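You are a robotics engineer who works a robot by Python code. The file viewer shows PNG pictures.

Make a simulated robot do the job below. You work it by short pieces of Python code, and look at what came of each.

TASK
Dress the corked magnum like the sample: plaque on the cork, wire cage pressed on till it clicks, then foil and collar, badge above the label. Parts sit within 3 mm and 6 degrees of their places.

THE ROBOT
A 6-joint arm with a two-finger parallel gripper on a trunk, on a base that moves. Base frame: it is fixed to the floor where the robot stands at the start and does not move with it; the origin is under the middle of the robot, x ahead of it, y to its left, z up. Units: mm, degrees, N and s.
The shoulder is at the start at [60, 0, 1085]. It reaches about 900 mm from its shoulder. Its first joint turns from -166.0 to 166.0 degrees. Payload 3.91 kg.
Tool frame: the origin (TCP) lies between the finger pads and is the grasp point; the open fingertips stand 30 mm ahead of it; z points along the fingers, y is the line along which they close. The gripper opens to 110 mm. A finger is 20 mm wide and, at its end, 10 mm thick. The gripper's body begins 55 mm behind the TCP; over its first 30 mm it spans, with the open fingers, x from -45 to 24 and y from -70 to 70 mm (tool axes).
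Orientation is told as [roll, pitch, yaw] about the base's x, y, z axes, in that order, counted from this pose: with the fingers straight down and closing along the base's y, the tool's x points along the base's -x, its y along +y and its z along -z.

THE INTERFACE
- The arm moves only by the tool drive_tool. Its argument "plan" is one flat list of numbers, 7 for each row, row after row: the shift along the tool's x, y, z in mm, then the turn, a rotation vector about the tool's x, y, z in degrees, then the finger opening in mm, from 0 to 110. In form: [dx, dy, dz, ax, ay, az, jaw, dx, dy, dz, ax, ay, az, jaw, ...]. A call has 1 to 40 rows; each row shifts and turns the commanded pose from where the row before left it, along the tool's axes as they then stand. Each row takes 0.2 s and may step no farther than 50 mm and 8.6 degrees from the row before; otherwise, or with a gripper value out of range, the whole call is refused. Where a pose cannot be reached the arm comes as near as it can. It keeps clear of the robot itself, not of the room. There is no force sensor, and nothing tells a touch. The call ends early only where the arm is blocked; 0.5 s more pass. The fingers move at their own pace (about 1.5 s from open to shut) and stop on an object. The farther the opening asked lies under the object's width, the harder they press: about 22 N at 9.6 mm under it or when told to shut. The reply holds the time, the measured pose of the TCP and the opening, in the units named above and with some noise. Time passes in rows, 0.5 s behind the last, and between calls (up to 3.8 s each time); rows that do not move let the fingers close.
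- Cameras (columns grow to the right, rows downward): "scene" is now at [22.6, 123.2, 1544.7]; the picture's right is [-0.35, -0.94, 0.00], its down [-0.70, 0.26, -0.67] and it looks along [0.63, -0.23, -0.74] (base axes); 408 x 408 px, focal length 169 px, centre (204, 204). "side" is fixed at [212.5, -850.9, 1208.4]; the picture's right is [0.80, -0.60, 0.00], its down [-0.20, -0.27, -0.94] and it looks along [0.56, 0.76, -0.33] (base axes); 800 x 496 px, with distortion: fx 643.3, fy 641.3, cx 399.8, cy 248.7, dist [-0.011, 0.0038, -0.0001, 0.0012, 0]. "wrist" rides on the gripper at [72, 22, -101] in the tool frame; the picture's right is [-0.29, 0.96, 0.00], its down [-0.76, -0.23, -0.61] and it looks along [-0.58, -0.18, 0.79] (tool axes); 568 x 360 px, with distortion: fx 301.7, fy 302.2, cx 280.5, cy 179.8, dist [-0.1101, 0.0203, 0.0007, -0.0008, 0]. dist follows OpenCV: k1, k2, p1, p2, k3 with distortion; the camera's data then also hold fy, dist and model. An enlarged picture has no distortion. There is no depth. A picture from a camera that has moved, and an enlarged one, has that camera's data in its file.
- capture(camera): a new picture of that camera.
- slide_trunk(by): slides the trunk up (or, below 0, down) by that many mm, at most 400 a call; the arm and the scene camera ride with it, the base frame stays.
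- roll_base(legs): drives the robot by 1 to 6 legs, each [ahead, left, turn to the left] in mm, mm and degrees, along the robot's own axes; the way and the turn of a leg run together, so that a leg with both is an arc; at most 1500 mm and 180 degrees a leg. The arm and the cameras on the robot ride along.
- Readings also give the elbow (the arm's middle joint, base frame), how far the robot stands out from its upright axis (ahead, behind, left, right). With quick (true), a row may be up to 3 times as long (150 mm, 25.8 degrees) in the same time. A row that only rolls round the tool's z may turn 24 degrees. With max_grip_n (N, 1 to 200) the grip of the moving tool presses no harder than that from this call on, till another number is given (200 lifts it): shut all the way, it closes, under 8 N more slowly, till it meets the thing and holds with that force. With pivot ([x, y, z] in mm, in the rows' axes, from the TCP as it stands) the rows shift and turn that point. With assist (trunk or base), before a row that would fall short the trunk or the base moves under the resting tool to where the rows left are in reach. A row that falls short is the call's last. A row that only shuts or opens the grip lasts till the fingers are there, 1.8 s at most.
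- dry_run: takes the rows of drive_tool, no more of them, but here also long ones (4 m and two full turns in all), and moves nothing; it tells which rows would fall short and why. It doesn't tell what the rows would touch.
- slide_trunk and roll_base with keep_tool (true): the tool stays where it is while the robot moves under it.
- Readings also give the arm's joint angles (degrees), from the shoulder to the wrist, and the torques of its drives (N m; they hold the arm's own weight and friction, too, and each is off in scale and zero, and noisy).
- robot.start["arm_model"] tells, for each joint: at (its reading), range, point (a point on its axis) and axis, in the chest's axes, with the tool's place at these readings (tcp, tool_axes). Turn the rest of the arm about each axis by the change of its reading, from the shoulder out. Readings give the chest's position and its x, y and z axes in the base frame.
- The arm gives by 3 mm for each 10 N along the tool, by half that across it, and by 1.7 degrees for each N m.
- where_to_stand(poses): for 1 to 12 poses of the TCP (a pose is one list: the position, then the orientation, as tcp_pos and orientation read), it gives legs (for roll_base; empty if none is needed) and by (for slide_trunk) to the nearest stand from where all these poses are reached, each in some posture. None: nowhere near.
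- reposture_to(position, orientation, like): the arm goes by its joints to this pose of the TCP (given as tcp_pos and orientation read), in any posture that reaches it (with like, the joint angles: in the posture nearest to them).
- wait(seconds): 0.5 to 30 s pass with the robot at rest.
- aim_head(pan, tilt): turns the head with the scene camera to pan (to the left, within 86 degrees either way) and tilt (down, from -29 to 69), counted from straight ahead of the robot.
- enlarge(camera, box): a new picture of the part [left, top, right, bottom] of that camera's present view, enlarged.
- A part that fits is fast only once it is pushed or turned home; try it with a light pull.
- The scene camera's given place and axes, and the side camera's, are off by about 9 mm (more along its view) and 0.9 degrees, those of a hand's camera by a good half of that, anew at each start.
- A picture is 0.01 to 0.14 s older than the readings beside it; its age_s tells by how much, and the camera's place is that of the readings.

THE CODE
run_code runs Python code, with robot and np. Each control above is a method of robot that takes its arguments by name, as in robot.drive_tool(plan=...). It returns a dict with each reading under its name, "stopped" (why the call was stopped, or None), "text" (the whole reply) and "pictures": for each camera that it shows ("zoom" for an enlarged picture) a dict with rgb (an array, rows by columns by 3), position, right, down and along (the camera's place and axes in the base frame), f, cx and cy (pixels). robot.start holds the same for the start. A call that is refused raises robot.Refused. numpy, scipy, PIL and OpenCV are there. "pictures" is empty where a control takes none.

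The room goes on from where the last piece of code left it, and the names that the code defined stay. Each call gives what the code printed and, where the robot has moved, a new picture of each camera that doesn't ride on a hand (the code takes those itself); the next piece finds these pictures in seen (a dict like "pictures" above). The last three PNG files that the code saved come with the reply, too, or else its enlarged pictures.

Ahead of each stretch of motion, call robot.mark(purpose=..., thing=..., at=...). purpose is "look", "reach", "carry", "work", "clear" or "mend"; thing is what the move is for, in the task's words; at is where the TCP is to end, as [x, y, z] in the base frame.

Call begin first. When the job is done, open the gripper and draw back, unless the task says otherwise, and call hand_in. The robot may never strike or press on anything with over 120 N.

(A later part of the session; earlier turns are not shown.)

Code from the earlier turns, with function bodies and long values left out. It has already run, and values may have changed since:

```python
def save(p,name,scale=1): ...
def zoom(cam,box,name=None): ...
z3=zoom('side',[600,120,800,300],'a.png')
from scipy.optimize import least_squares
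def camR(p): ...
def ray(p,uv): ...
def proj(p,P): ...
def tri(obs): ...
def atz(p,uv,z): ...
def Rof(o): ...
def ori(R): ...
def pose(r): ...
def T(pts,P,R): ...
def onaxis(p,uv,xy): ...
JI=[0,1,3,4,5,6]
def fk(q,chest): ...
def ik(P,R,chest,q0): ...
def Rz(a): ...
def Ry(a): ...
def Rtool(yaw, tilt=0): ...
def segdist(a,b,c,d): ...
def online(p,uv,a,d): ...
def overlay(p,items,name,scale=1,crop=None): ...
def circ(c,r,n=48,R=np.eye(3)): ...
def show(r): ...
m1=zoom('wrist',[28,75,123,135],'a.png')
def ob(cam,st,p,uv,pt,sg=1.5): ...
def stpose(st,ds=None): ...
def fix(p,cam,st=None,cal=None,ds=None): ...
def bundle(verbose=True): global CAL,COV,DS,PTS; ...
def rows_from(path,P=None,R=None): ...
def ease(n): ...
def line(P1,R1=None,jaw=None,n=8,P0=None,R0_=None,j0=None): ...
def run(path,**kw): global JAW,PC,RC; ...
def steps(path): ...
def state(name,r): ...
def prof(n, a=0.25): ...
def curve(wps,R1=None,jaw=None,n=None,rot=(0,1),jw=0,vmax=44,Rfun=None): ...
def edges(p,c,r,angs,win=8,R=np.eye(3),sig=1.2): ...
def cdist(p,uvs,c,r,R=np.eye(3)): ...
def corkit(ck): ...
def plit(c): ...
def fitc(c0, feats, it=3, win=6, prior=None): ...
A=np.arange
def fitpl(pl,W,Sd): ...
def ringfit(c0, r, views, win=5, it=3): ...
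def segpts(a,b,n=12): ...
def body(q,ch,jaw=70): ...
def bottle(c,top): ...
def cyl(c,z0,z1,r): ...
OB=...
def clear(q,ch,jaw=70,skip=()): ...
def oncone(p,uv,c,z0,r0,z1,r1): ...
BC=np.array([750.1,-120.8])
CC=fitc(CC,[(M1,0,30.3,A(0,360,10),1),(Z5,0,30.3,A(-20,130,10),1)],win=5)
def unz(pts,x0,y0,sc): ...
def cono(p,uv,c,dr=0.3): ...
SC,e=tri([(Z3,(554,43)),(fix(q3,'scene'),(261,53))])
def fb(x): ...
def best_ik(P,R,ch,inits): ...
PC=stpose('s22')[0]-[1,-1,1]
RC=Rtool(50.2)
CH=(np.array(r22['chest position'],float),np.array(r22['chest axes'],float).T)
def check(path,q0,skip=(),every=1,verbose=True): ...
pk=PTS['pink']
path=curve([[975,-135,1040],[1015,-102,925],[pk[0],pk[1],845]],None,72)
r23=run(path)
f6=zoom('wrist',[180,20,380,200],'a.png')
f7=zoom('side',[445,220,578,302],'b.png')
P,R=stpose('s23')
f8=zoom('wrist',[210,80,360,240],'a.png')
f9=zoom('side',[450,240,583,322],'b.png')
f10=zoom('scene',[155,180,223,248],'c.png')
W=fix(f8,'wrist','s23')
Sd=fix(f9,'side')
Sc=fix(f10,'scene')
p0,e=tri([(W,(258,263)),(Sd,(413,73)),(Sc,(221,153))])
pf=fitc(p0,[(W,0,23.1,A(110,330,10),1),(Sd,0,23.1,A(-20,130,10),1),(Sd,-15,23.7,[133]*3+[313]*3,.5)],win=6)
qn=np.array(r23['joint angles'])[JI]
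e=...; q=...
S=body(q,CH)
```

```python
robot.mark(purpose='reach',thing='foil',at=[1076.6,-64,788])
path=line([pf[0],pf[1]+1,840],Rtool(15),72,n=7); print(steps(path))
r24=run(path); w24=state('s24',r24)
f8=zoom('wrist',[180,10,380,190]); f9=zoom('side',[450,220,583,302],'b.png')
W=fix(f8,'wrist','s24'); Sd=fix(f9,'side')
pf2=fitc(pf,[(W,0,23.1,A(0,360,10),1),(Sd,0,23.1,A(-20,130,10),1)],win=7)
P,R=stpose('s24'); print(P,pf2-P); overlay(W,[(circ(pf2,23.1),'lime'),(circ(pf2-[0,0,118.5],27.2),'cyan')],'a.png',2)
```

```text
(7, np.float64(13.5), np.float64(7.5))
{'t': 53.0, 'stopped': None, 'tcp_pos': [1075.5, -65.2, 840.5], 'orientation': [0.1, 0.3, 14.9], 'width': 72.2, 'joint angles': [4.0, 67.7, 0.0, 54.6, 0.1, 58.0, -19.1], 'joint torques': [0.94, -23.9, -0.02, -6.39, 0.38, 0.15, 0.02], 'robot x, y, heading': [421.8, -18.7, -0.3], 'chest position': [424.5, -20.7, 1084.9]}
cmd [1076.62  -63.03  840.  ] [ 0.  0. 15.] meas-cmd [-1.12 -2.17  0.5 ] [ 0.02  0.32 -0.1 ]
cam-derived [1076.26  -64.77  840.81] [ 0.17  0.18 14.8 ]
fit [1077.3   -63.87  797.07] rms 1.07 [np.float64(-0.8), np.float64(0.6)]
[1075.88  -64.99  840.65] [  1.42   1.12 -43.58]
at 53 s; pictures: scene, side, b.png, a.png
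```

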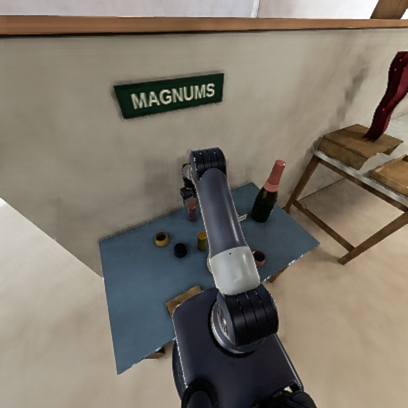

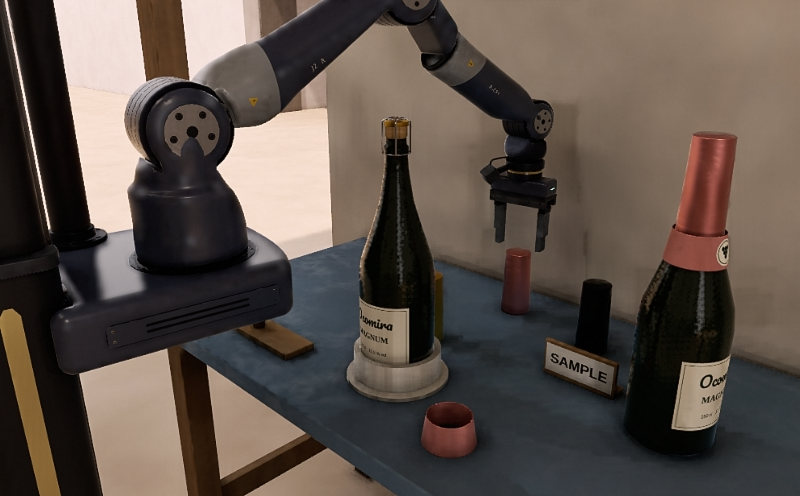

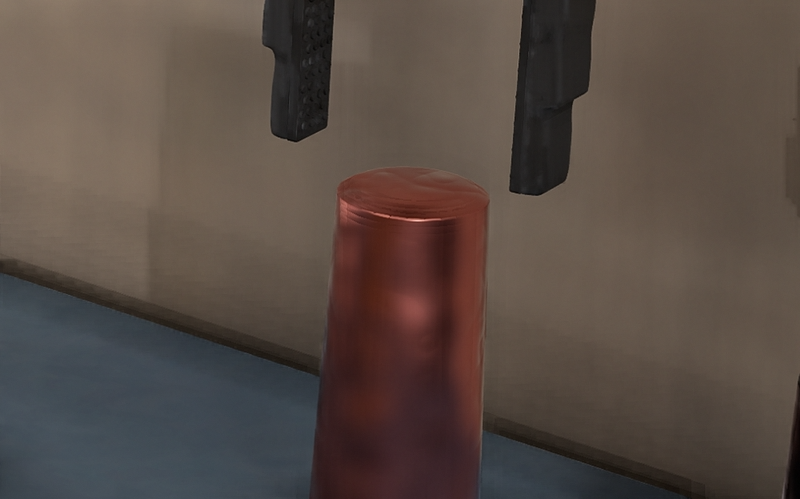

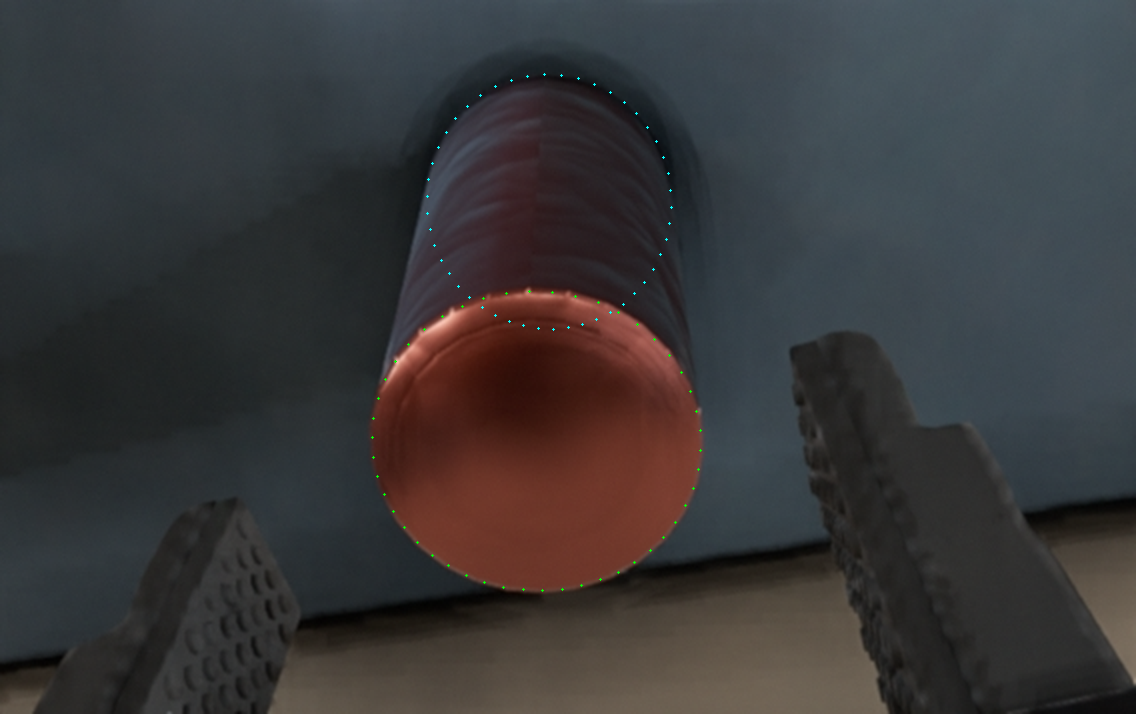

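```python
Pg=PC+[1.6,0.9,-50]
path=line(Pg,None,60,n=5)+[(Pg,RC,60),(Pg,RC,0)]
robot.mark(purpose='reach',thing='foil',at=[1077,-64,790])
r25=run(path,max_grip_n=7); w25=state('s25',r25)
f8=zoom('wrist',[160,40,400,240],'a.png'); f9=zoom('side',[420,210,620,330],'b.png')
```

```text
{'t': 55.4, 'stopped': None, 'tcp_pos': [1077.5, -64.1, 791.0], 'orientation': [-0.3, 0.3, 14.9], 'width': 49.4, 'joint angles': [3.8, 73.5, 0.0, 52.4, -0.3, 54.1, -18.7], 'joint torques': [1.47, -23.86, 0.02, -5.62, 0.2, 0.27, -0.01], 'robot x, y, heading': [421.8, -18.7, -0.3], 'chest position': [424.5, -20.6, 1085.0]}
cmd [1078.22  -62.13  790.  ] [ 0.  0. 15.] meas-cmd [-0.72 -1.97  1.  ] [-0.37  0.21 -0.1 ]
cam-derived [1078.47  -64.53  789.65] [-0.23  0.04 14.77]
at 55 s; pictures: scene, side, a.png, b.png
```

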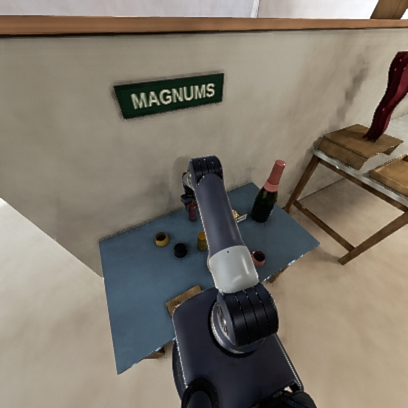

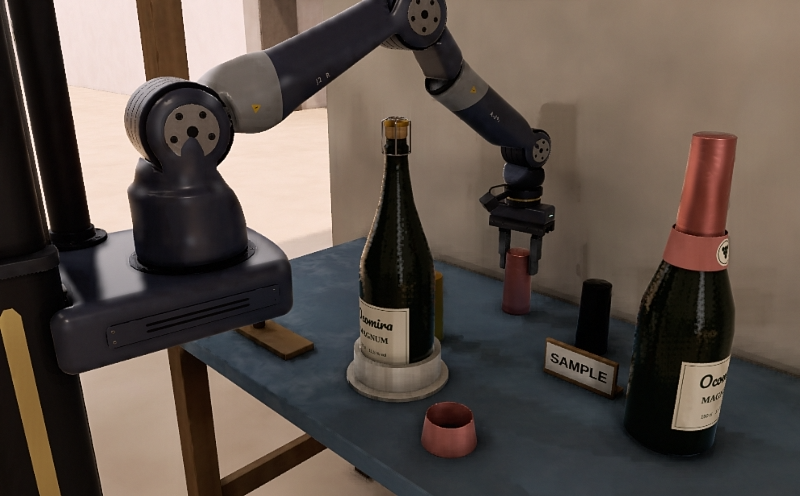

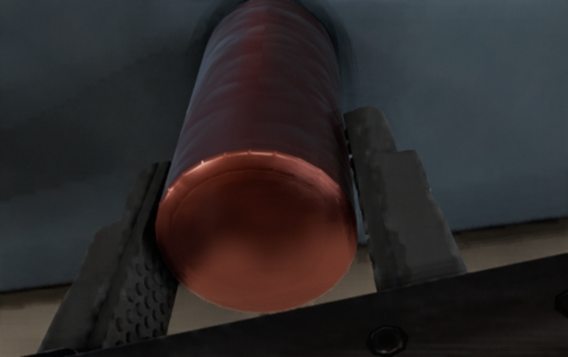

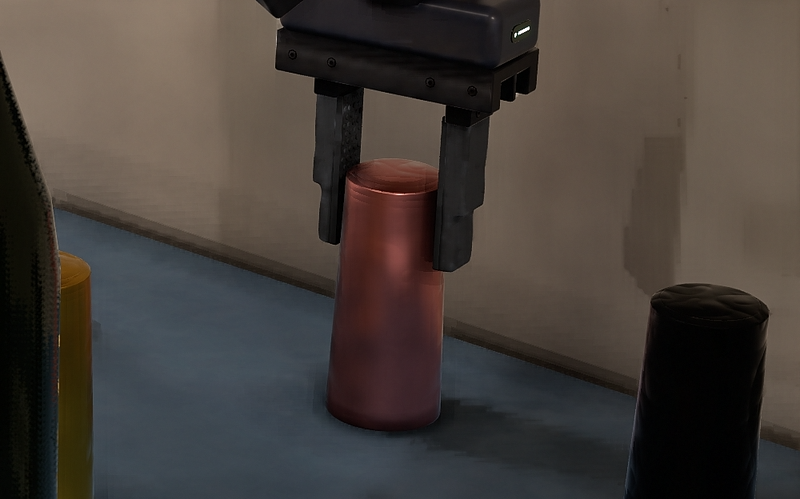

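```python
path=curve([[1073,-63,850],[1010,-74,1050],[900,-95,1200],[820,-109,1224],[750.6,-119.2,1208]],Rtool(-15),rot=(0.3,1)); print(steps(path))
qn=np.array(r25['joint angles'])[JI]; check(path,qn,every=2)
print([(round(np.linalg.norm(p[:2]-BC)),round(p[2]-112)) for p,_,_ in path[-8:]])
robot.mark(purpose='carry',thing='foil',at=[750,-121,1208])
r26=run(path); w26=state('s26',r26)
f8=zoom('wrist',[170,0,390,160],'a.png'); f9=zoom('side',[300,20,500,170],'b.png'); f10=zoom('scene',[200,175,268,243],'c.png')
```

```text
(18, np.float64(41.9), np.float64(3.6))
([1078.0, -62.0, 797.0], [4.0, 73.0, 52.0, -0.0, 55.0, -19.0], np.float64(0.0), (35, 'wrist/wall'))
([1073.0, -63.0, 850.0], [4.0, 66.0, 55.0, -0.0, 58.0, -19.0], np.float64(0.0), (40, 'wrist/wall'))
([1056.0, -66.0, 930.0], [4.0, 56.0, 60.0, -0.0, 64.0, -19.0], np.float64(0.0), (57, 'wrist/wall'))
([1028.0, -71.0, 1008.0], [5.0, 46.0, 64.0, -0.0, 70.0, -18.0], np.float64(0.0), (85, 'wrist/wall'))
([993.0, -77.0, 1084.0], [6.0, 37.0, 66.0, -0.0, 77.0, -14.0], np.float64(0.0), (120, 'wrist/wall'))
([949.0, -86.0, 1155.0], [7.0, 27.0, 68.0, -0.0, 85.0, -8.0], np.float64(0.0), (165, 'wrist/wall'))
([886.0, -98.0, 1207.0], [10.0, 16.0, 74.0, -0.0, 90.0, -4.0], np.float64(0.0), (139, 'fingers/bottle'))
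([808.0, -111.0, 1224.0], [15.0, 5.0, 84.0, -0.0, 92.0, -3.0], np.float64(0.0), (115, 'fingers/bottle'))
([757.0, -118.0, 1211.0], [19.0, -2.0, 93.0, -0.0, 90.0, -5.0], np.float64(0.0), (100, 'fingers/bottle'))
[(202, 1043), (173, 1074), (138, 1095), (98, 1109), (59, 1112), (27, 1106), (8, 1099), (2, 1096)]
{'t': 60.0, 'stopped': None, 'tcp_pos': [749.8, -120.6, 1207.7], 'orientation': [-0.2, 0.0, -15.2], 'width': 49.3, 'joint angles': [20.1, -3.3, 0.0, 93.9, -0.1, 89.2, -5.2], 'joint torques': [1.31, -5.33, -0.22, -7.99, 0.27, 0.18, -0.01], 'robot x, y, heading': [421.8, -18.7, -0.3], 'chest position': [423.2, -21.0, 1085.2]}
cmd [ 750.6 -119.2 1208. ] [  0.   0. -15.] meas-cmd [-0.8 -1.4 -0.3] [-0.19  0.05 -0.2 ]
cam-derived [ 750.87 -121.54 1206.86] [ -0.22  -0.22 -15.07]
at 60 s; pictures: scene, side, a.png, b.png, c.png
```

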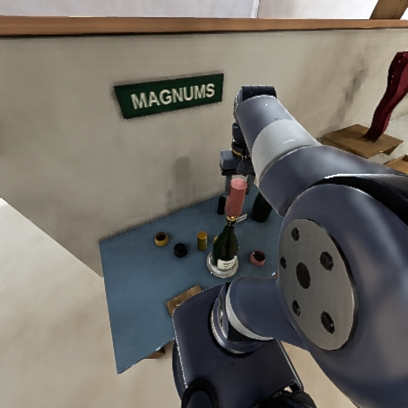

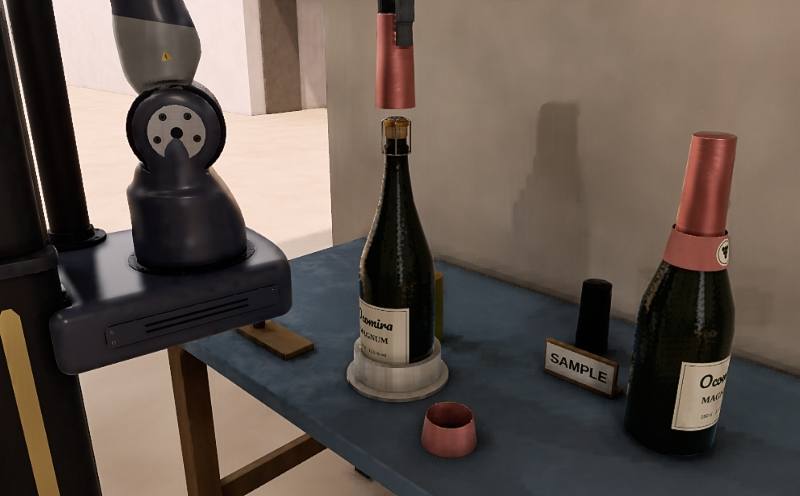

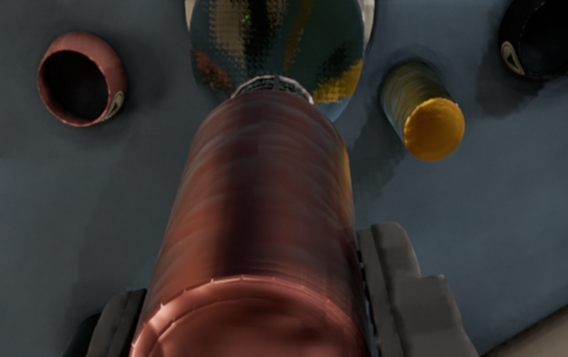

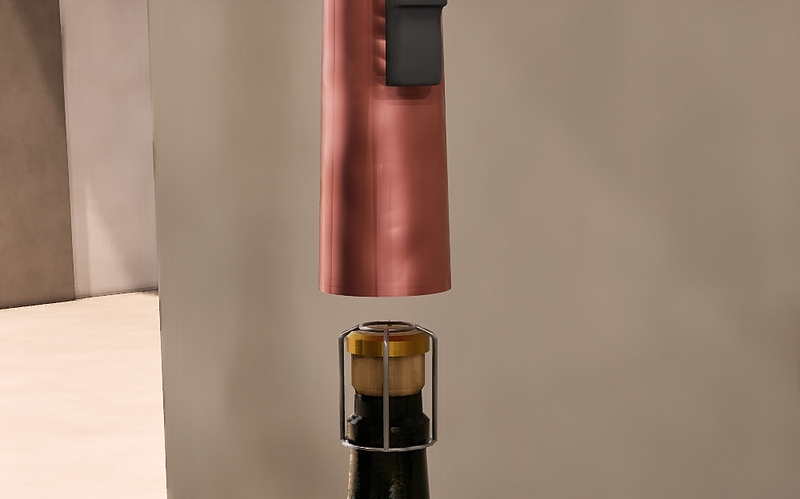

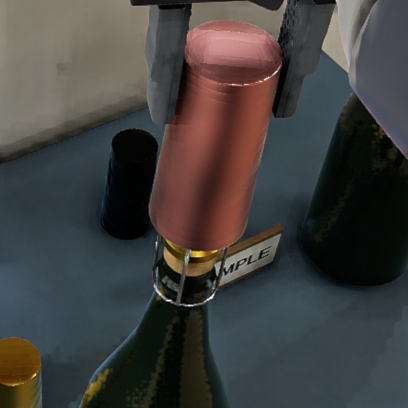

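```python
m7=zoom('wrist',[145,5,240,65],'a.png'); f11=zoom('side',[310,0,490,112]); f12=zoom('side',[330,85,463,167],'c.png'); f13=zoom('wrist',[190,90,370,230])
W=fix(f8,'wrist','s26'); Sd=fix(f12,'side'); Sc=fix(f10,'scene'); P,R=stpose('s26')
fb_=fitc([749.5,-119.5,1095],[(W,0,27.2,A(110,250,10),1),(Sd,0,27.2,A(160,310,10),1),(Sd,8,26.9,[143]*4+[323]*4,1)],win=7)
ft_=fitc([750,-120.5,1214],[(fix(f13,'wrist','s26'),0,23.1,A(0,360,10),1),(fix(f11,'side'),-4,23.3,[143]*4,1),(fix(f11,'side'),-60,25.2,[143]*4+[323]*4,.3)],win=7)
cg=fitc([750.2,-120.7,1032.4],[(W,0,20.6,A(130,200,10),1),(Sd,20,20.6,[141]*4+[321]*4,1),(Sd,-1,20,A(190,280,10),1)],win=4)
print(P,fb_-np.r_[BC,1082],ft_-fb_,cg)
overlay(W,[(circ(fb_,27.2),'lime'),(circ(np.r_[BC,1032.4],19.6),'cyan')],'b.png',4,(170,40,390,200))
print('scene: foil bottom',onaxis(Sc,(197,212),BC),'cage ring',onaxis(Sc,(186,281),BC),'top',onaxis(Sc,(233,52),BC))
```

```text
fit [ 749.18 -120.03 1096.63] rms 1.79 [np.float64(-1.4), np.float64(-0.0), np.float64(-0.3)]
fit [ 749.39 -120.96 1214.2 ] rms 1.58 [np.float64(-0.5), np.float64(3.4), np.float64(-0.2)]
fit [ 751.54 -119.04 1033.44] rms 1.62 [np.float64(1.9), np.float64(-0.3), np.float64(0.1)]
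[ 750.33 -121.07 1207.28] [-0.92  0.77 14.63] [  0.22  -0.93 117.57] [ 751.54 -119.04 1033.44]
scene: foil bottom (-0.9, 1098.1) cage ring (1.1, 1033.5) top (0.3, 1216.4)
at 60 s; pictures: a.png, c.png, b.png
```

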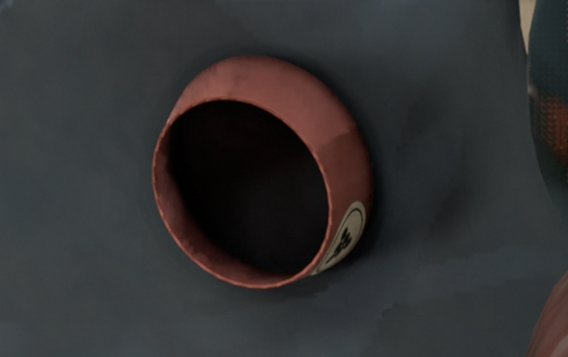

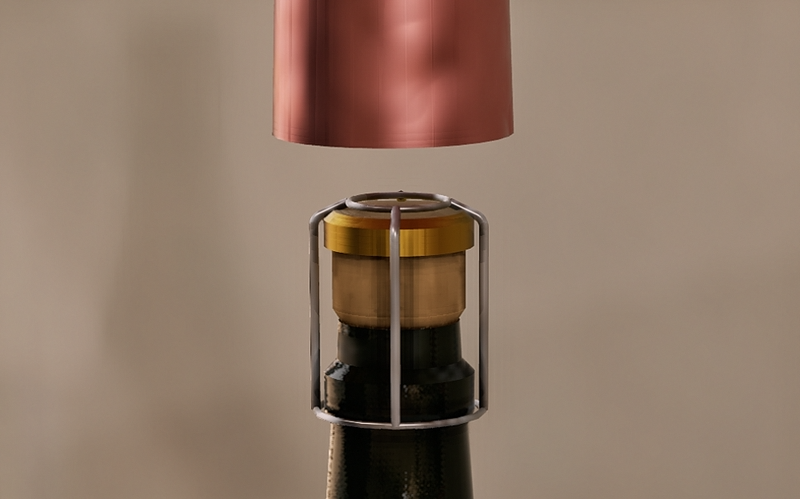

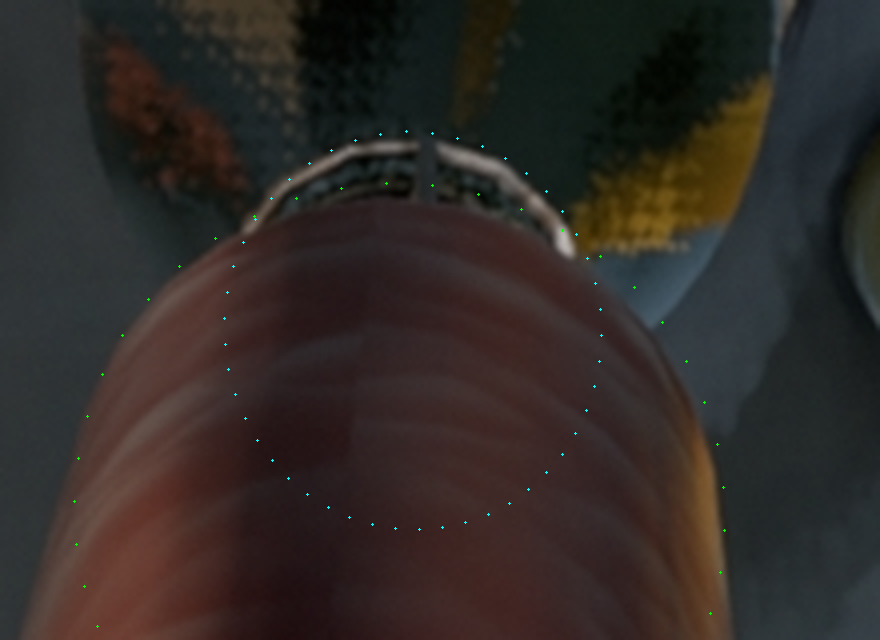

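```python
P0=PC.copy(); d=np.array([0.6,-0.8,0])
zs=[3,10,20,34,52,72,91,107,118,125,129,131]
path=[(P0+d*min(1,(i+1)/2)+[0,0,-z],RC,0) for i,z in enumerate(zs)]
robot.mark(purpose='carry',thing='foil',at=[750,-121,1077])
r27=run(path); w27=state('s27',r27)
f9=zoom('side',[300,95,500,245],'a.png'); f10=zoom('scene',[195,190,263,258],'b.png'); f13=zoom('wrist',[190,90,370,230],'c.png')
```

```text
{'t': 62.8, 'stopped': None, 'tcp_pos': [750.6, -121.7, 1077.4], 'orientation': [-0.2, 0.1, -15.2], 'width': 49.3, 'joint angles': [20.3, 3.6, 0.0, 110.9, -0.2, 65.4, -5.3], 'joint torques': [1.2, -7.02, -0.08, -6.95, 0.26, 0.14, 0.04], 'robot x, y, heading': [421.8, -18.7, -0.3], 'chest position': [423.3, -21.0, 1085.2]}
cmd [ 751.2 -120.  1077. ] [  0.   0. -15.] meas-cmd [-0.6 -1.7  0.4] [-0.17  0.15 -0.2 ]
cam-derived [ 751.85 -123.43 1079.07] [ -0.11  -0.19 -15.25]
at 63 s; pictures: scene, side, a.png, b.png, c.png
```

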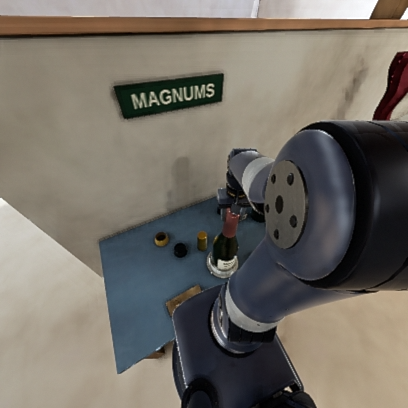

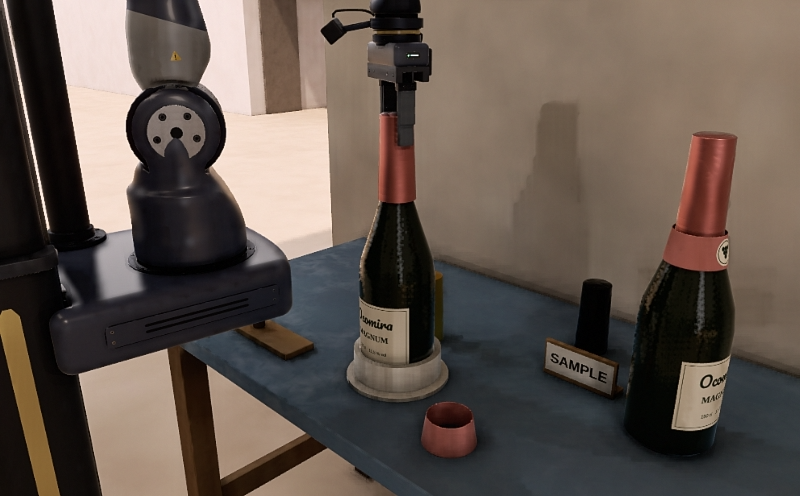

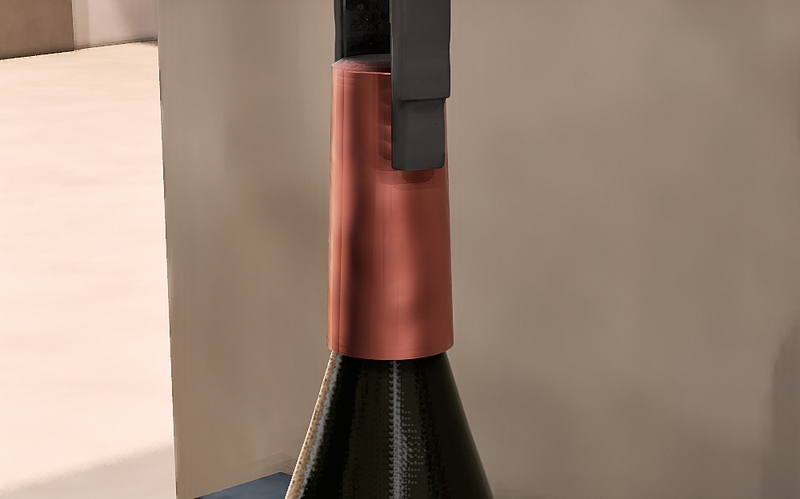

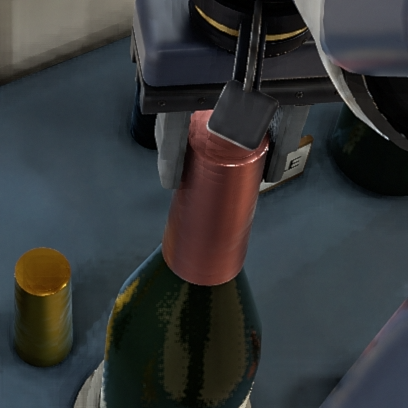

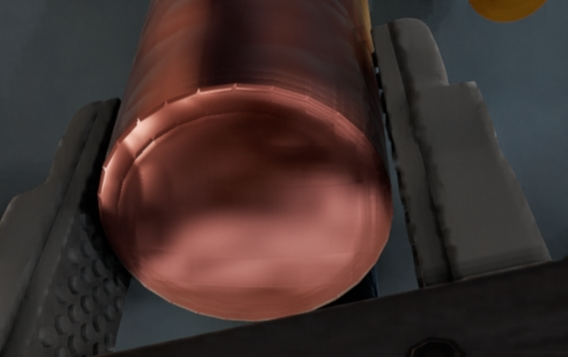

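```python
Sd=fix(f9,'side'); print('foil',[onaxis(Sd,uv,BC) for uv in ((332,65),(328,345),(454,345),(332,356),(447,356))], 'sample',[onaxis(fix(z3,'side'),uv,SC[:2]) for uv in ((492,40),(616,47))])
M7=fix(m7,'wrist','s26'); M1=fix(m1,'wrist','s1'); Z5=fix(zoom('side',[385,390,518,472],'b.png'),'side')
C7=fitc(CC,[(M7,0,30.8,A(0,360,10),1),(Z5,0,30.8,A(-20,130,10),1)],win=7); print(C7,CC)
overlay(M7,[(circ(C7,30.8),'lime'),(circ(C7-[0,0,41.5],37),'cyan')],'a.png',6,(270,160,400,300))
```

```text
foil [(-23.0, 1086.1), (-26.5, 966.7), (27.9, 966.4), (-24.9, 961.7), (24.9, 961.4)] sample [(-23.5, 1081.8), (23.1, 1082.2)]
fit [ 702.09 -300.85  719.3 ] rms 2.61 [np.float64(1.8), np.float64(0.3)]
[ 702.09 -300.85  719.3 ] [ 702.81 -299.55  719.32]
at 63 s; pictures: b.png, a.png
```

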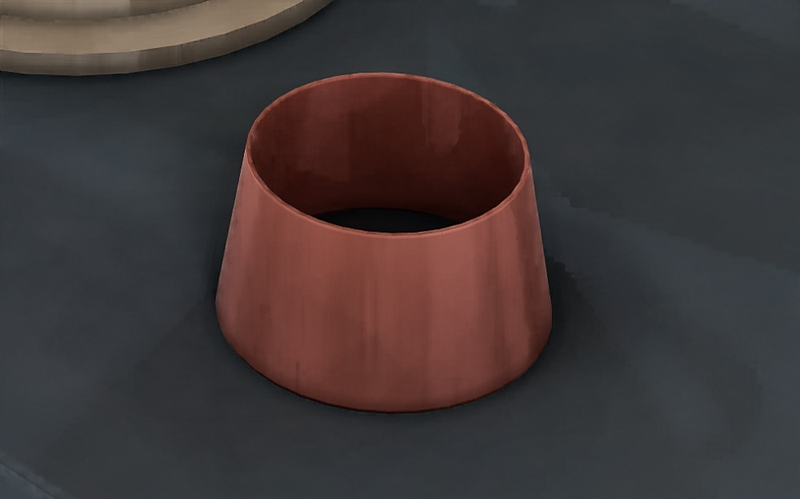

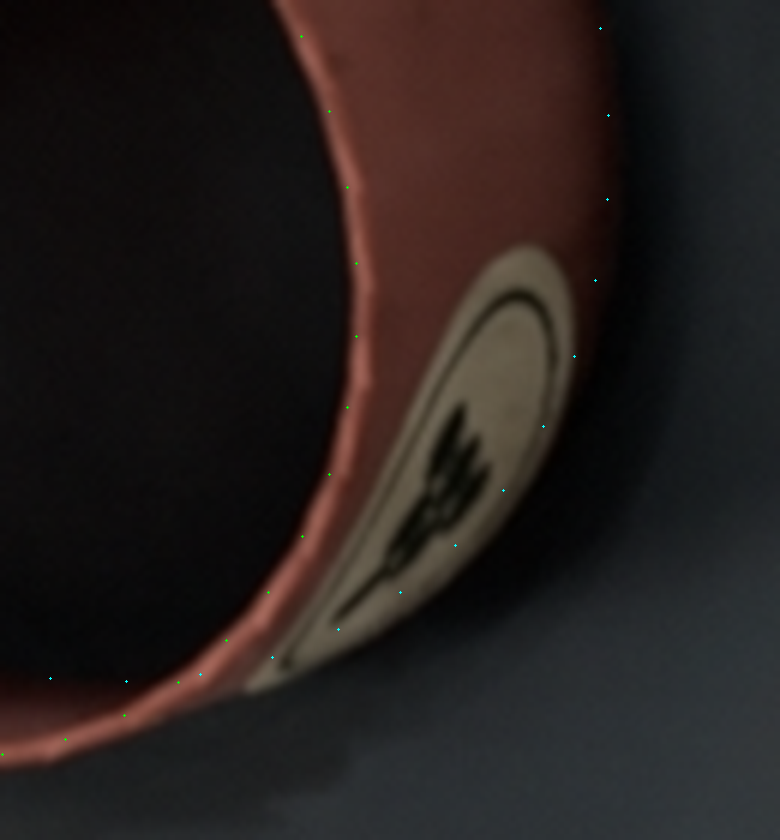

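```python
rim=np.array([(152,170),(167,126),(225,98.5),(300,134),(331.5,205),(313,271.5),(265,288.5),(200,266),(164.5,222)])
o=least_squares(lambda x:cdist(M7,rim,np.r_[x[:2],719.3],x[2]),[702,-300,31],diff_step=1e-5); print(o.x,o.fun); C7=np.r_[o.x[:2],719.3]
def badge(c,az,rad,zc=-20.5,n=60,dr=.3):
    t=np.linspace(0,2*np.pi,n,endpoint=False); z=zc+rad*np.sin(t); r=31.1+dr-z*6.1/42; a=np.radians(az)+rad*np.cos(t)/34.1
    return np.array(c)+np.c_[r*np.cos(a),r*np.sin(a),z]
ringpts=np.array(unz([(518,294),(552,345),(548,410),(470,340),(425,415),(340,565),(284,661)],270,160,6))
def bd(p,uvs,X):
    C=proj(p,X); return np.array([np.sqrt(((C-uv)**2).sum(1).min()) for uv in uvs])
o=least_squares(lambda x:bd(M7,ringpts,badge(C7,x[0],x[1],x[2],720)),[21,14,-20.5],diff_step=1e-2); print('badge',o.x,o.fun); BAZ=o.x[0]
overlay(M7,[(circ(C7,31.1),'lime'),(badge(C7,*o.x),'red'),(badge(C7,o.x[0],16.8,o.x[2]),'cyan')],'a.png',6,(270,160,400,300))
CH=(np.array(r27['chest position'],float),np.array(r27['chest axes'],float).T); qn=np.array(r27['joint angles'])[JI]
OB['bottle']=(OB['bottle'][0],np.where(OB['bottle'][0][:,2]>960,25,OB['bottle'][1]))
for th in (50,55,60):
  for phi in (-100,-90,-80):
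    R=Rtool(phi,-th); q,e=ik(np.array([702.5,-299.5,704])-17*R[:,2],R,CH,np.array([55,95,30,20,95,30]))
    R=Rtool(phi+167,-th); q2,e2=ik(np.array([750,-121,1125])-17*R[:,2],R,CH,np.array([5,18,96,-50,70,-75])); q3_,e3=ik(np.array([750,-121,953])-17*R[:,2],R,CH,q2)
    print(th,phi,q.round(0),round(e),clear(q,CH,skip=[('fingers','table')]),q2.round(0),round(e2),q3_.round(0),round(e3),clear(q3_,CH,skip=[('fingers','bottle')]))
```

```text
[ 703.87 -300.53   30.64] [-1.06 -0.57  0.64  0.22  0.92 -2.47  1.31  0.97  0.42]
badge [ 19.    15.53 -17.74] [0.51 0.18 0.28 0.83 0.32 1.07 0.24]
50 -100 [67. 83. 70. 26. 74. 15.] 0 (36, 'palm/table') [-10.  13. 104. -40.  94. -49.] 0 [-10.  36. 113. -43.  71. -28.] 0 (8, 'cam/bottle')
50 -90 [64. 84. 66. 20. 77. 13.] 0 (36, 'palm/table') [-12.   9. 108. -44.  90. -53.] 0 [-12.  34. 118. -49.  66. -28.] 0 (8, 'cam/bottle')
50 -80 [61. 85. 64. 15. 80. 10.] 0 (36, 'palm/table') [-15.   5. 113. -47.  84. -58.] 0 [-15.  32. 123. -56.  61. -28.] 0 (8, 'cam/bottle')
55 -100 [67. 86. 66. 26. 80. 15.] 0 (28, 'palm/table') [-12.  15. 104. -43.  97. -46.] 0 [-12.  39. 112. -45.  74. -25.] 0 (16, 'cam/bottle')
55 -90 [64. 87. 62. 21. 84. 13.] 0 (28, 'palm/table') [-14.  11. 109. -47.  92. -50.] 0 [-14.  37. 117. -51.  70. -25.] 0 (16, 'cam/bottle')
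55 -80 [61. 88. 59. 15. 87. 10.] 0 (28, 'palm/table') [-17.   7. 114. -51.  87. -54.] 0 [-17.  35. 122. -58.  65. -24.] 0 (16, 'cam/bottle')
60 -100 [68. 89. 62. 27. 86. 15.] 0 (21, 'palm/table') [-13.  18. 104. -45.  99. -44.] 0 [-13.  42. 110. -46.  78. -23.] 0 (23, 'palm/bottle')
60 -90 [65. 90. 57. 21. 90. 13.] 0 (21, 'palm/table') [-16.  14. 109. -50.  94. -47.] 0 [-16.  40. 116. -52.  73. -22.] 0 (23, 'palm/bottle')
60 -80 [61. 91. 54. 16. 93. 10.] 0 (21, 'palm/table') [-19.  10. 115. -54.  89. -50.] 0 [-19.  38. 121. -60.  69. -20.] 0 (23, 'palm/bottle')
at 63 s; pictures: a.png
```

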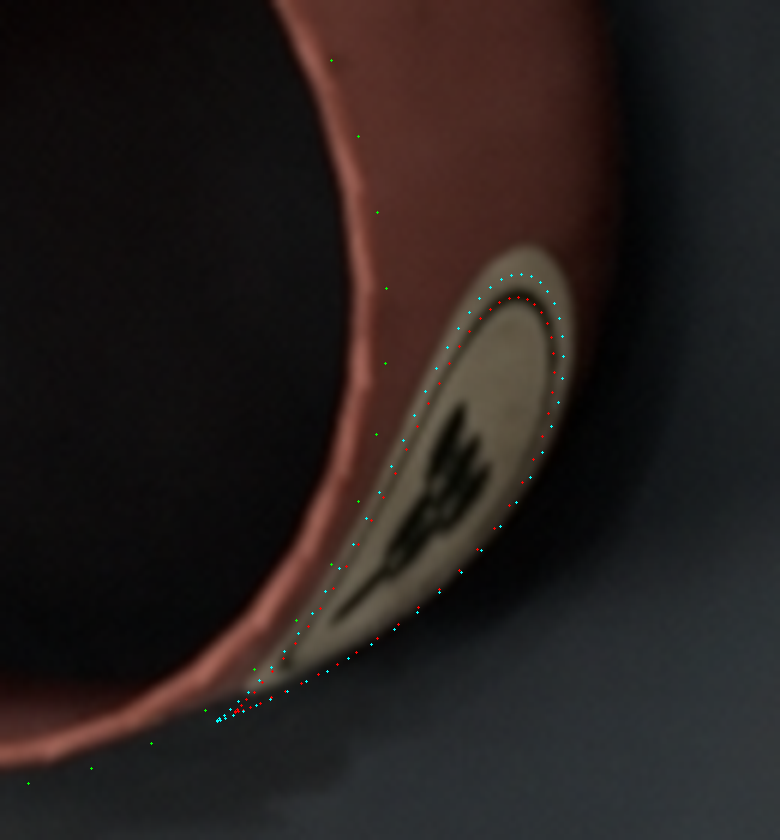

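```python
robot.mark(purpose='carry',thing='foil',at=[750,-121,1075])
P1=PC+[-0.4,0.4,-2.6]
r28=run([(PC+[-0.2,0.2,-1.3],RC,0),(P1,RC,0)])
robot.mark(purpose='clear',thing='foil',at=[750,-121,1075])
r28=run([(PC,RC,72)])
f9=zoom('side',[300,95,500,245],'a.png'); f10=zoom('scene',[195,190,263,258],'b.png')
```

```text
{'t': 63.5, 'stopped': None, 'tcp_pos': [749.7, -120.5, 1076.4], 'orientation': [-0.2, 0.0, -15.2], 'width': 49.3, 'joint angles': [20.2, 3.6, 0.0, 111.3, -0.2, 65.0, -5.2], 'joint torques': [0.89, -7.22, 0.18, -6.99, 0.25, 0.14, 0.03], 'robot x, y, heading': [421.8, -18.7, -0.3], 'chest position': [423.2, -21.0, 1085.2]}
cmd [ 750.8 -119.6 1074.4] [  0.   0. -15.] meas-cmd [-1.1 -0.9  2. ] [-0.19  0.05 -0.2 ]
{'t': 64.3, 'stopped': None, 'tcp_pos': [749.6, -121.3, 1076.4], 'orientation': [-0.2, 0.0, -15.2], 'width': 72.2, 'joint angles': [20.3, 3.6, 0.0, 111.3, -0.2, 64.9, -5.3], 'joint torques': [0.98, -6.88, -0.09, -7.11, 0.24, 0.23, 0.05], 'robot x, y, heading': [421.8, -18.7, -0.3], 'chest position': [423.3, -21.0, 1085.2]}
cmd [ 750.8 -119.6 1074.4] [  0.   0. -15.] meas-cmd [-1.2 -1.7  2. ] [-0.19  0.05 -0.2 ]
at 64 s; pictures: scene, side, a.png, b.png
```

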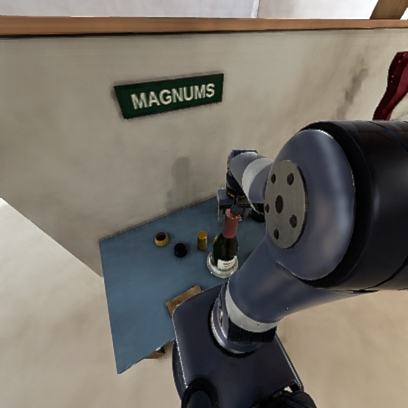

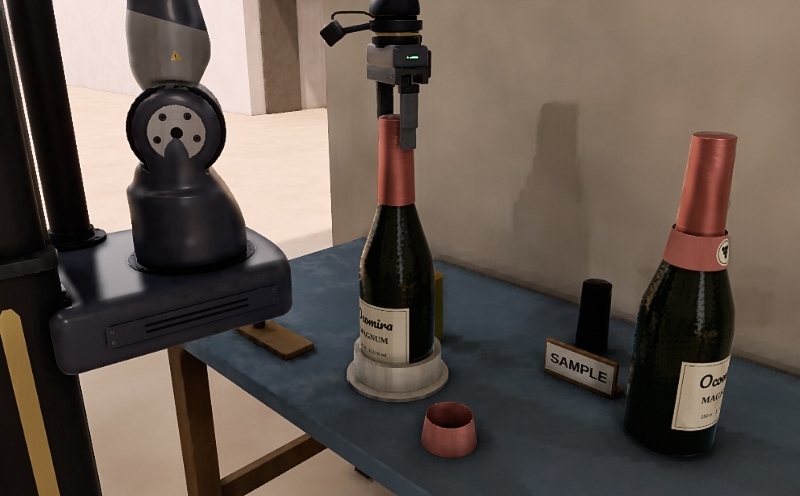

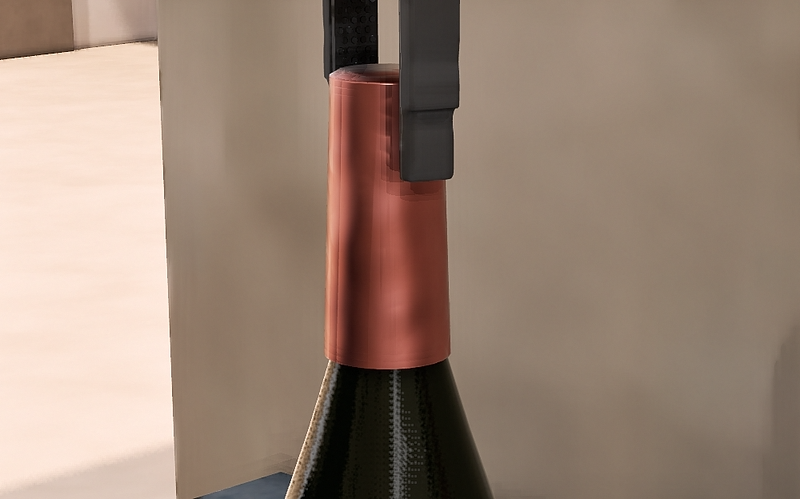

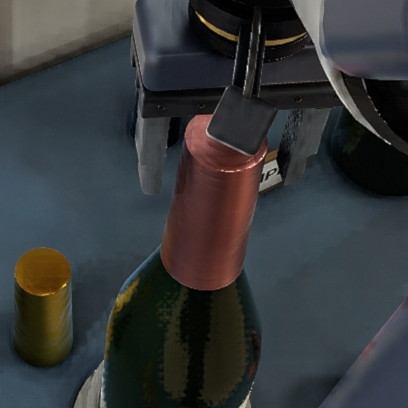

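```python
Sd=fix(f9,'side'); print('foil',[onaxis(Sd,uv,BC) for uv in ((329,75),(325,355),(451,355))])
PHI=-85; TH=55; RG_=Rtool(PHI,-TH); GP=np.array([702.8,-300,713.]); GOFF=17
Pgr=GP-GOFF*RG_[:,2]; Ppre=Pgr-50*RG_[:,2]+[0,0,15]; print(Pgr,Ppre)
qn=np.array(r28['joint angles'])[JI]
Rf=lambda k:Rtool(-15+(PHI+15)*k,-TH*k)
path=curve([[750,-121,1120],[742,-175,1145],[725,-290,1040],[712,-350,880],Ppre],jaw=100,rot=(0.1,0.97),jw=0.12,Rfun=Rf); print(steps(path))
check(path,qn)
print(robot.dry_run(plan=[float(x) for x in rows_from(path).ravel()])['text'])
```

```text
foil [(-24.3, 1082.0), (-27.9, 962.2), (26.7, 961.9)]
[ 704.01 -313.87  722.75] [ 707.58 -354.67  766.43]
(19, np.float64(35.7), np.float64(8.2))
([751.0, -120.0, 1080.0], [20.0, 3.0, 111.0, -0.0, 66.0, -5.0], np.float64(0.0), (10, 'fingers/bottle'))
([751.0, -120.0, 1097.0], [20.0, 2.0, 109.0, -0.0, 69.0, -5.0], np.float64(0.0), (10, 'fingers/bottle'))
([750.0, -122.0, 1123.0], [20.0, 0.0, 106.0, -0.0, 74.0, -6.0], np.float64(0.0), (16, 'fingers/bottle'))
([746.0, -150.0, 1140.0], [26.0, 1.0, 102.0, -0.0, 79.0, -8.0], np.float64(0.0), (28, 'fingers/bottle'))
([741.0, -184.0, 1144.0], [31.0, 5.0, 98.0, -1.0, 82.0, -10.0], np.float64(0.0), (32, 'fingers/bottle'))
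([736.0, -216.0, 1129.0], [36.0, 10.0, 96.0, -2.0, 83.0, -10.0], np.float64(0.0), (20, 'fingers/bottle'))
([732.0, -242.0, 1105.0], [40.0, 16.0, 94.0, -2.0, 83.0, -9.0], np.float64(0.0), (32, 'fingers/bottle'))
([729.0, -265.0, 1077.0], [43.0, 22.0, 91.0, -2.0, 84.0, -6.0], np.float64(0.0), (56, 'fingers/bottle'))
([726.0, -285.0, 1048.0], [46.0, 29.0, 88.0, -1.0, 85.0, -3.0], np.float64(0.0), (78, 'fingers/bottle'))
([723.0, -303.0, 1017.0], [49.0, 36.0, 85.0, 0.0, 87.0, 0.0], np.float64(0.0), (98, 'fingers/bottle'))
([720.0, -319.0, 986.0], [52.0, 43.0, 81.0, 2.0, 88.0, 3.0], np.float64(0.0), (110, 'fingers/bottle'))
([717.0, -333.0, 953.0], [55.0, 50.0, 76.0, 4.0, 90.0, 6.0], np.float64(0.0), (92, 'wrist/sample'))
([714.0, -344.0, 919.0], [58.0, 57.0, 72.0, 7.0, 92.0, 8.0], np.float64(0.0), (93, 'wrist/sample'))
([712.0, -350.0, 884.0], [60.0, 64.0, 68.0, 10.0, 93.0, 10.0], np.float64(0.0), (94, 'palm/sample'))
([710.0, -352.0, 848.0], [62.0, 70.0, 65.0, 13.0, 94.0, 12.0], np.float64(0.0), (91, 'palm/sample'))
([709.0, -354.0, 816.0], [63.0, 76.0, 61.0, 15.0, 94.0, 13.0], np.float64(0.0), (95, 'palm/sample'))
([708.0, -354.0, 789.0], [64.0, 80.0, 58.0, 16.0, 94.0, 13.0], np.float64(0.0), (85, 'fingers/table'))
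([708.0, -355.0, 772.0], [64.0, 82.0, 57.0, 17.0, 94.0, 13.0], np.float64(0.0), (68, 'fingers/table'))
([708.0, -355.0, 766.0], [64.0, 83.0, 56.0, 17.0, 94.0, 13.0], np.float64(0.0), (62, 'fingers/table'))
every row is in reach
at 64 s; pictures: scene, side
```

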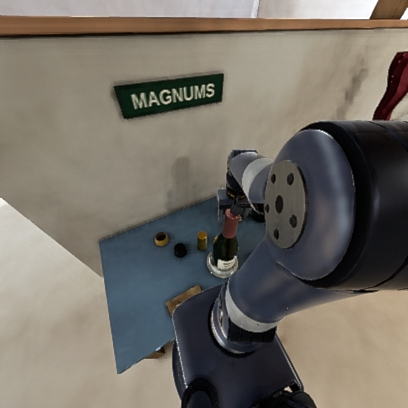

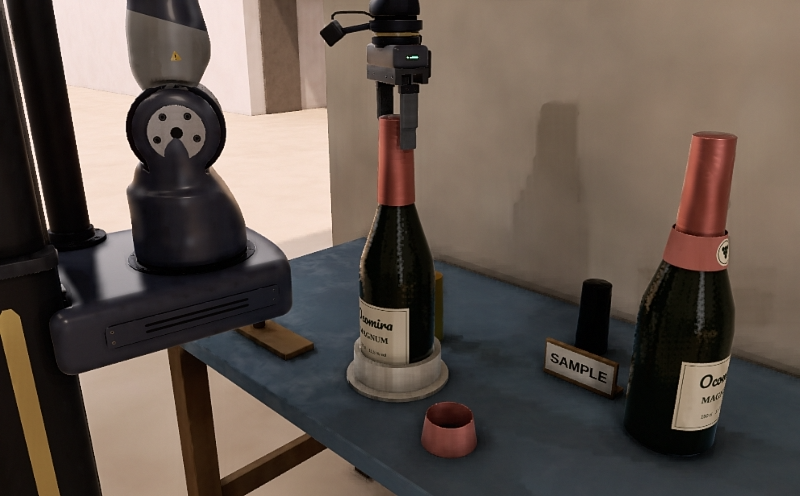

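```python
path=curve([[750,-121,1124],[742,-185,1150],[725,-295,1050],[712,-350,880],Ppre],jaw=98,rot=(0.1,0.97),jw=0.35,Rfun=Rf); print(steps(path))
robot.mark(purpose='reach',thing='collar',at=Pgr.round(1).tolist())
r29=run(path); w29=state('s29',r29); save(w29,'a.png',2)
k9=zoom('side',[360,340,560,470],'b.png'); k10=zoom('wrist',[180,0,380,170],'c.png')
```

```text
(19, np.float64(36.7), np.float64(8.2))
{'t': 68.6, 'stopped': None, 'tcp_pos': [707.6, -355.0, 767.8], 'orientation': [-0.5, 54.8, -85.6], 'width': 98.1, 'joint angles': [64.3, 82.8, 0.0, 56.4, 16.7, 93.7, 13.6], 'joint torques': [1.01, -22.83, 0.01, -4.39, 0.42, 1.16, 0.06], 'robot x, y, heading': [421.8, -18.7, -0.3], 'chest position': [424.2, -22.6, 1084.8]}
cmd [ 707.58 -354.67  766.43] [  0.  55. -85.] meas-cmd [ 0.02 -0.33  1.37] [-0.22  0.27 -0.19]
cam-derived [ 708.65 -356.36  766.35] [ -0.43  54.67 -85.53]
at 69 s; pictures: scene, side, a.png, b.png, c.png
```

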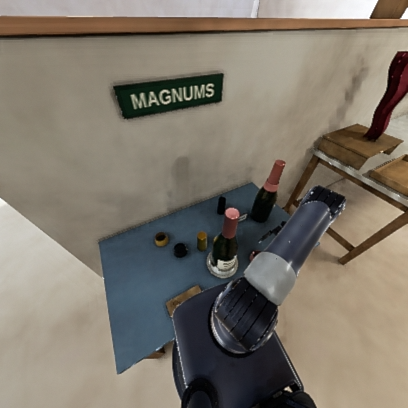

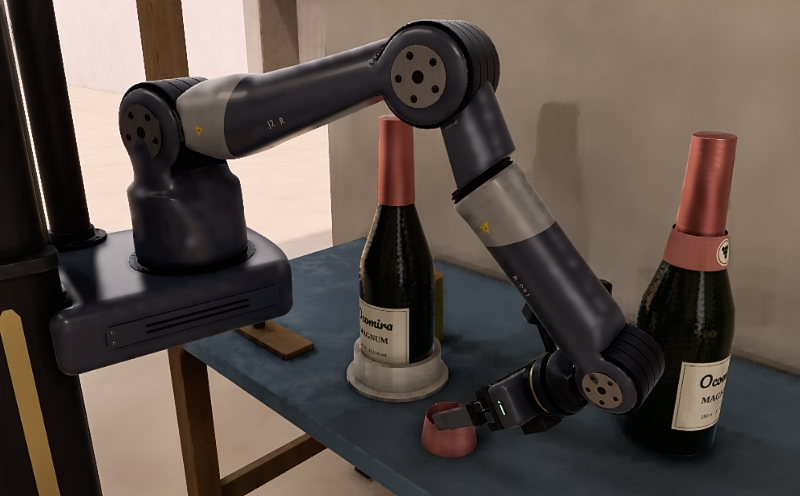

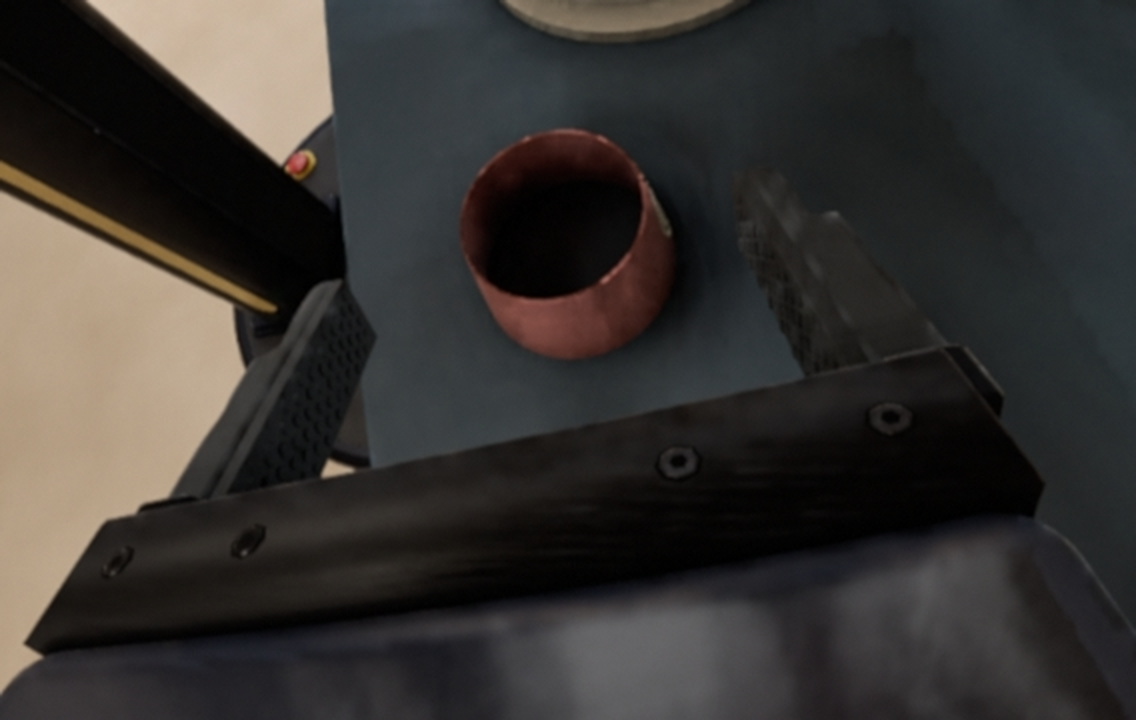

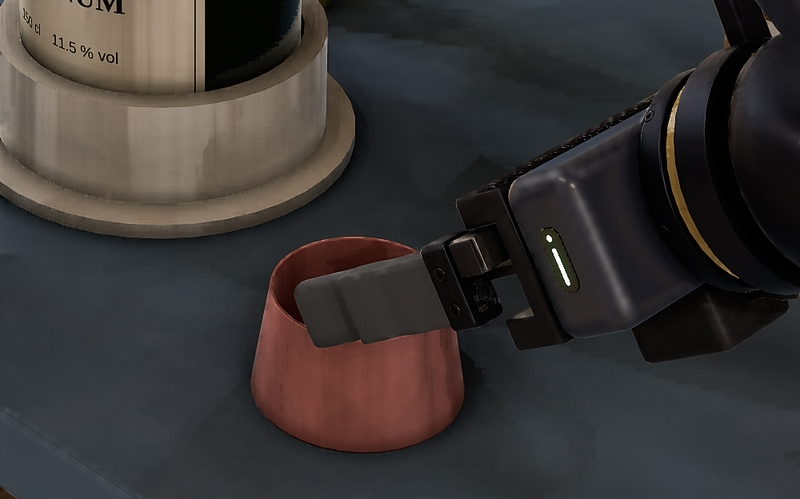

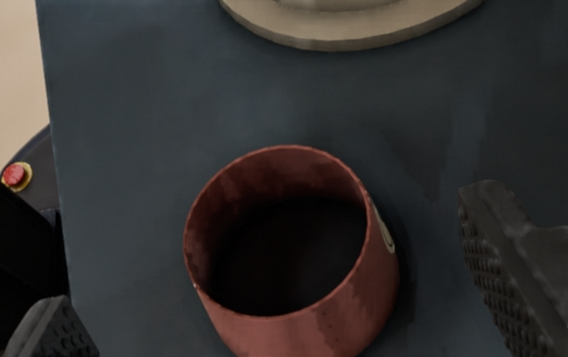

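```python
k11=zoom('wrist',[215,55,355,190]); W=fix(k11,'wrist','s29'); Sd=fix(k9,'side')
C9=fitc(C7,[(W,0,30.9,A(-10,190,10),1),(W,0,30.0,A(200,340,10),.7),(W,-41.5,37,A(230,320,10),.5),(Sd,0,30.9,A(20,130,10),1)],win=7)
P,R=stpose('s29'); print(C9,P,P-PC)
overlay(W,[(circ(C9,30.9),'lime'),(circ(C9-[0,0,41.5],37),'cyan'),(badge(C9,21,16.8),'yellow')],'a.png',3,(100,0,470,357))
k12=zoom('scene',[195,225,263,293],'b.png'); k13=zoom('scene',[200,195,268,263],'c.png')
```

```text
fit [ 703.04 -298.    717.12] rms 1.95 [np.float64(2.0), np.float64(0.4), np.float64(0.5), np.float64(-1.8)]
[ 703.04 -298.    717.12] [ 708.12 -355.68  767.08] [ 0.54 -1.01  0.65]
at 69 s; pictures: a.png, b.png, c.png
```

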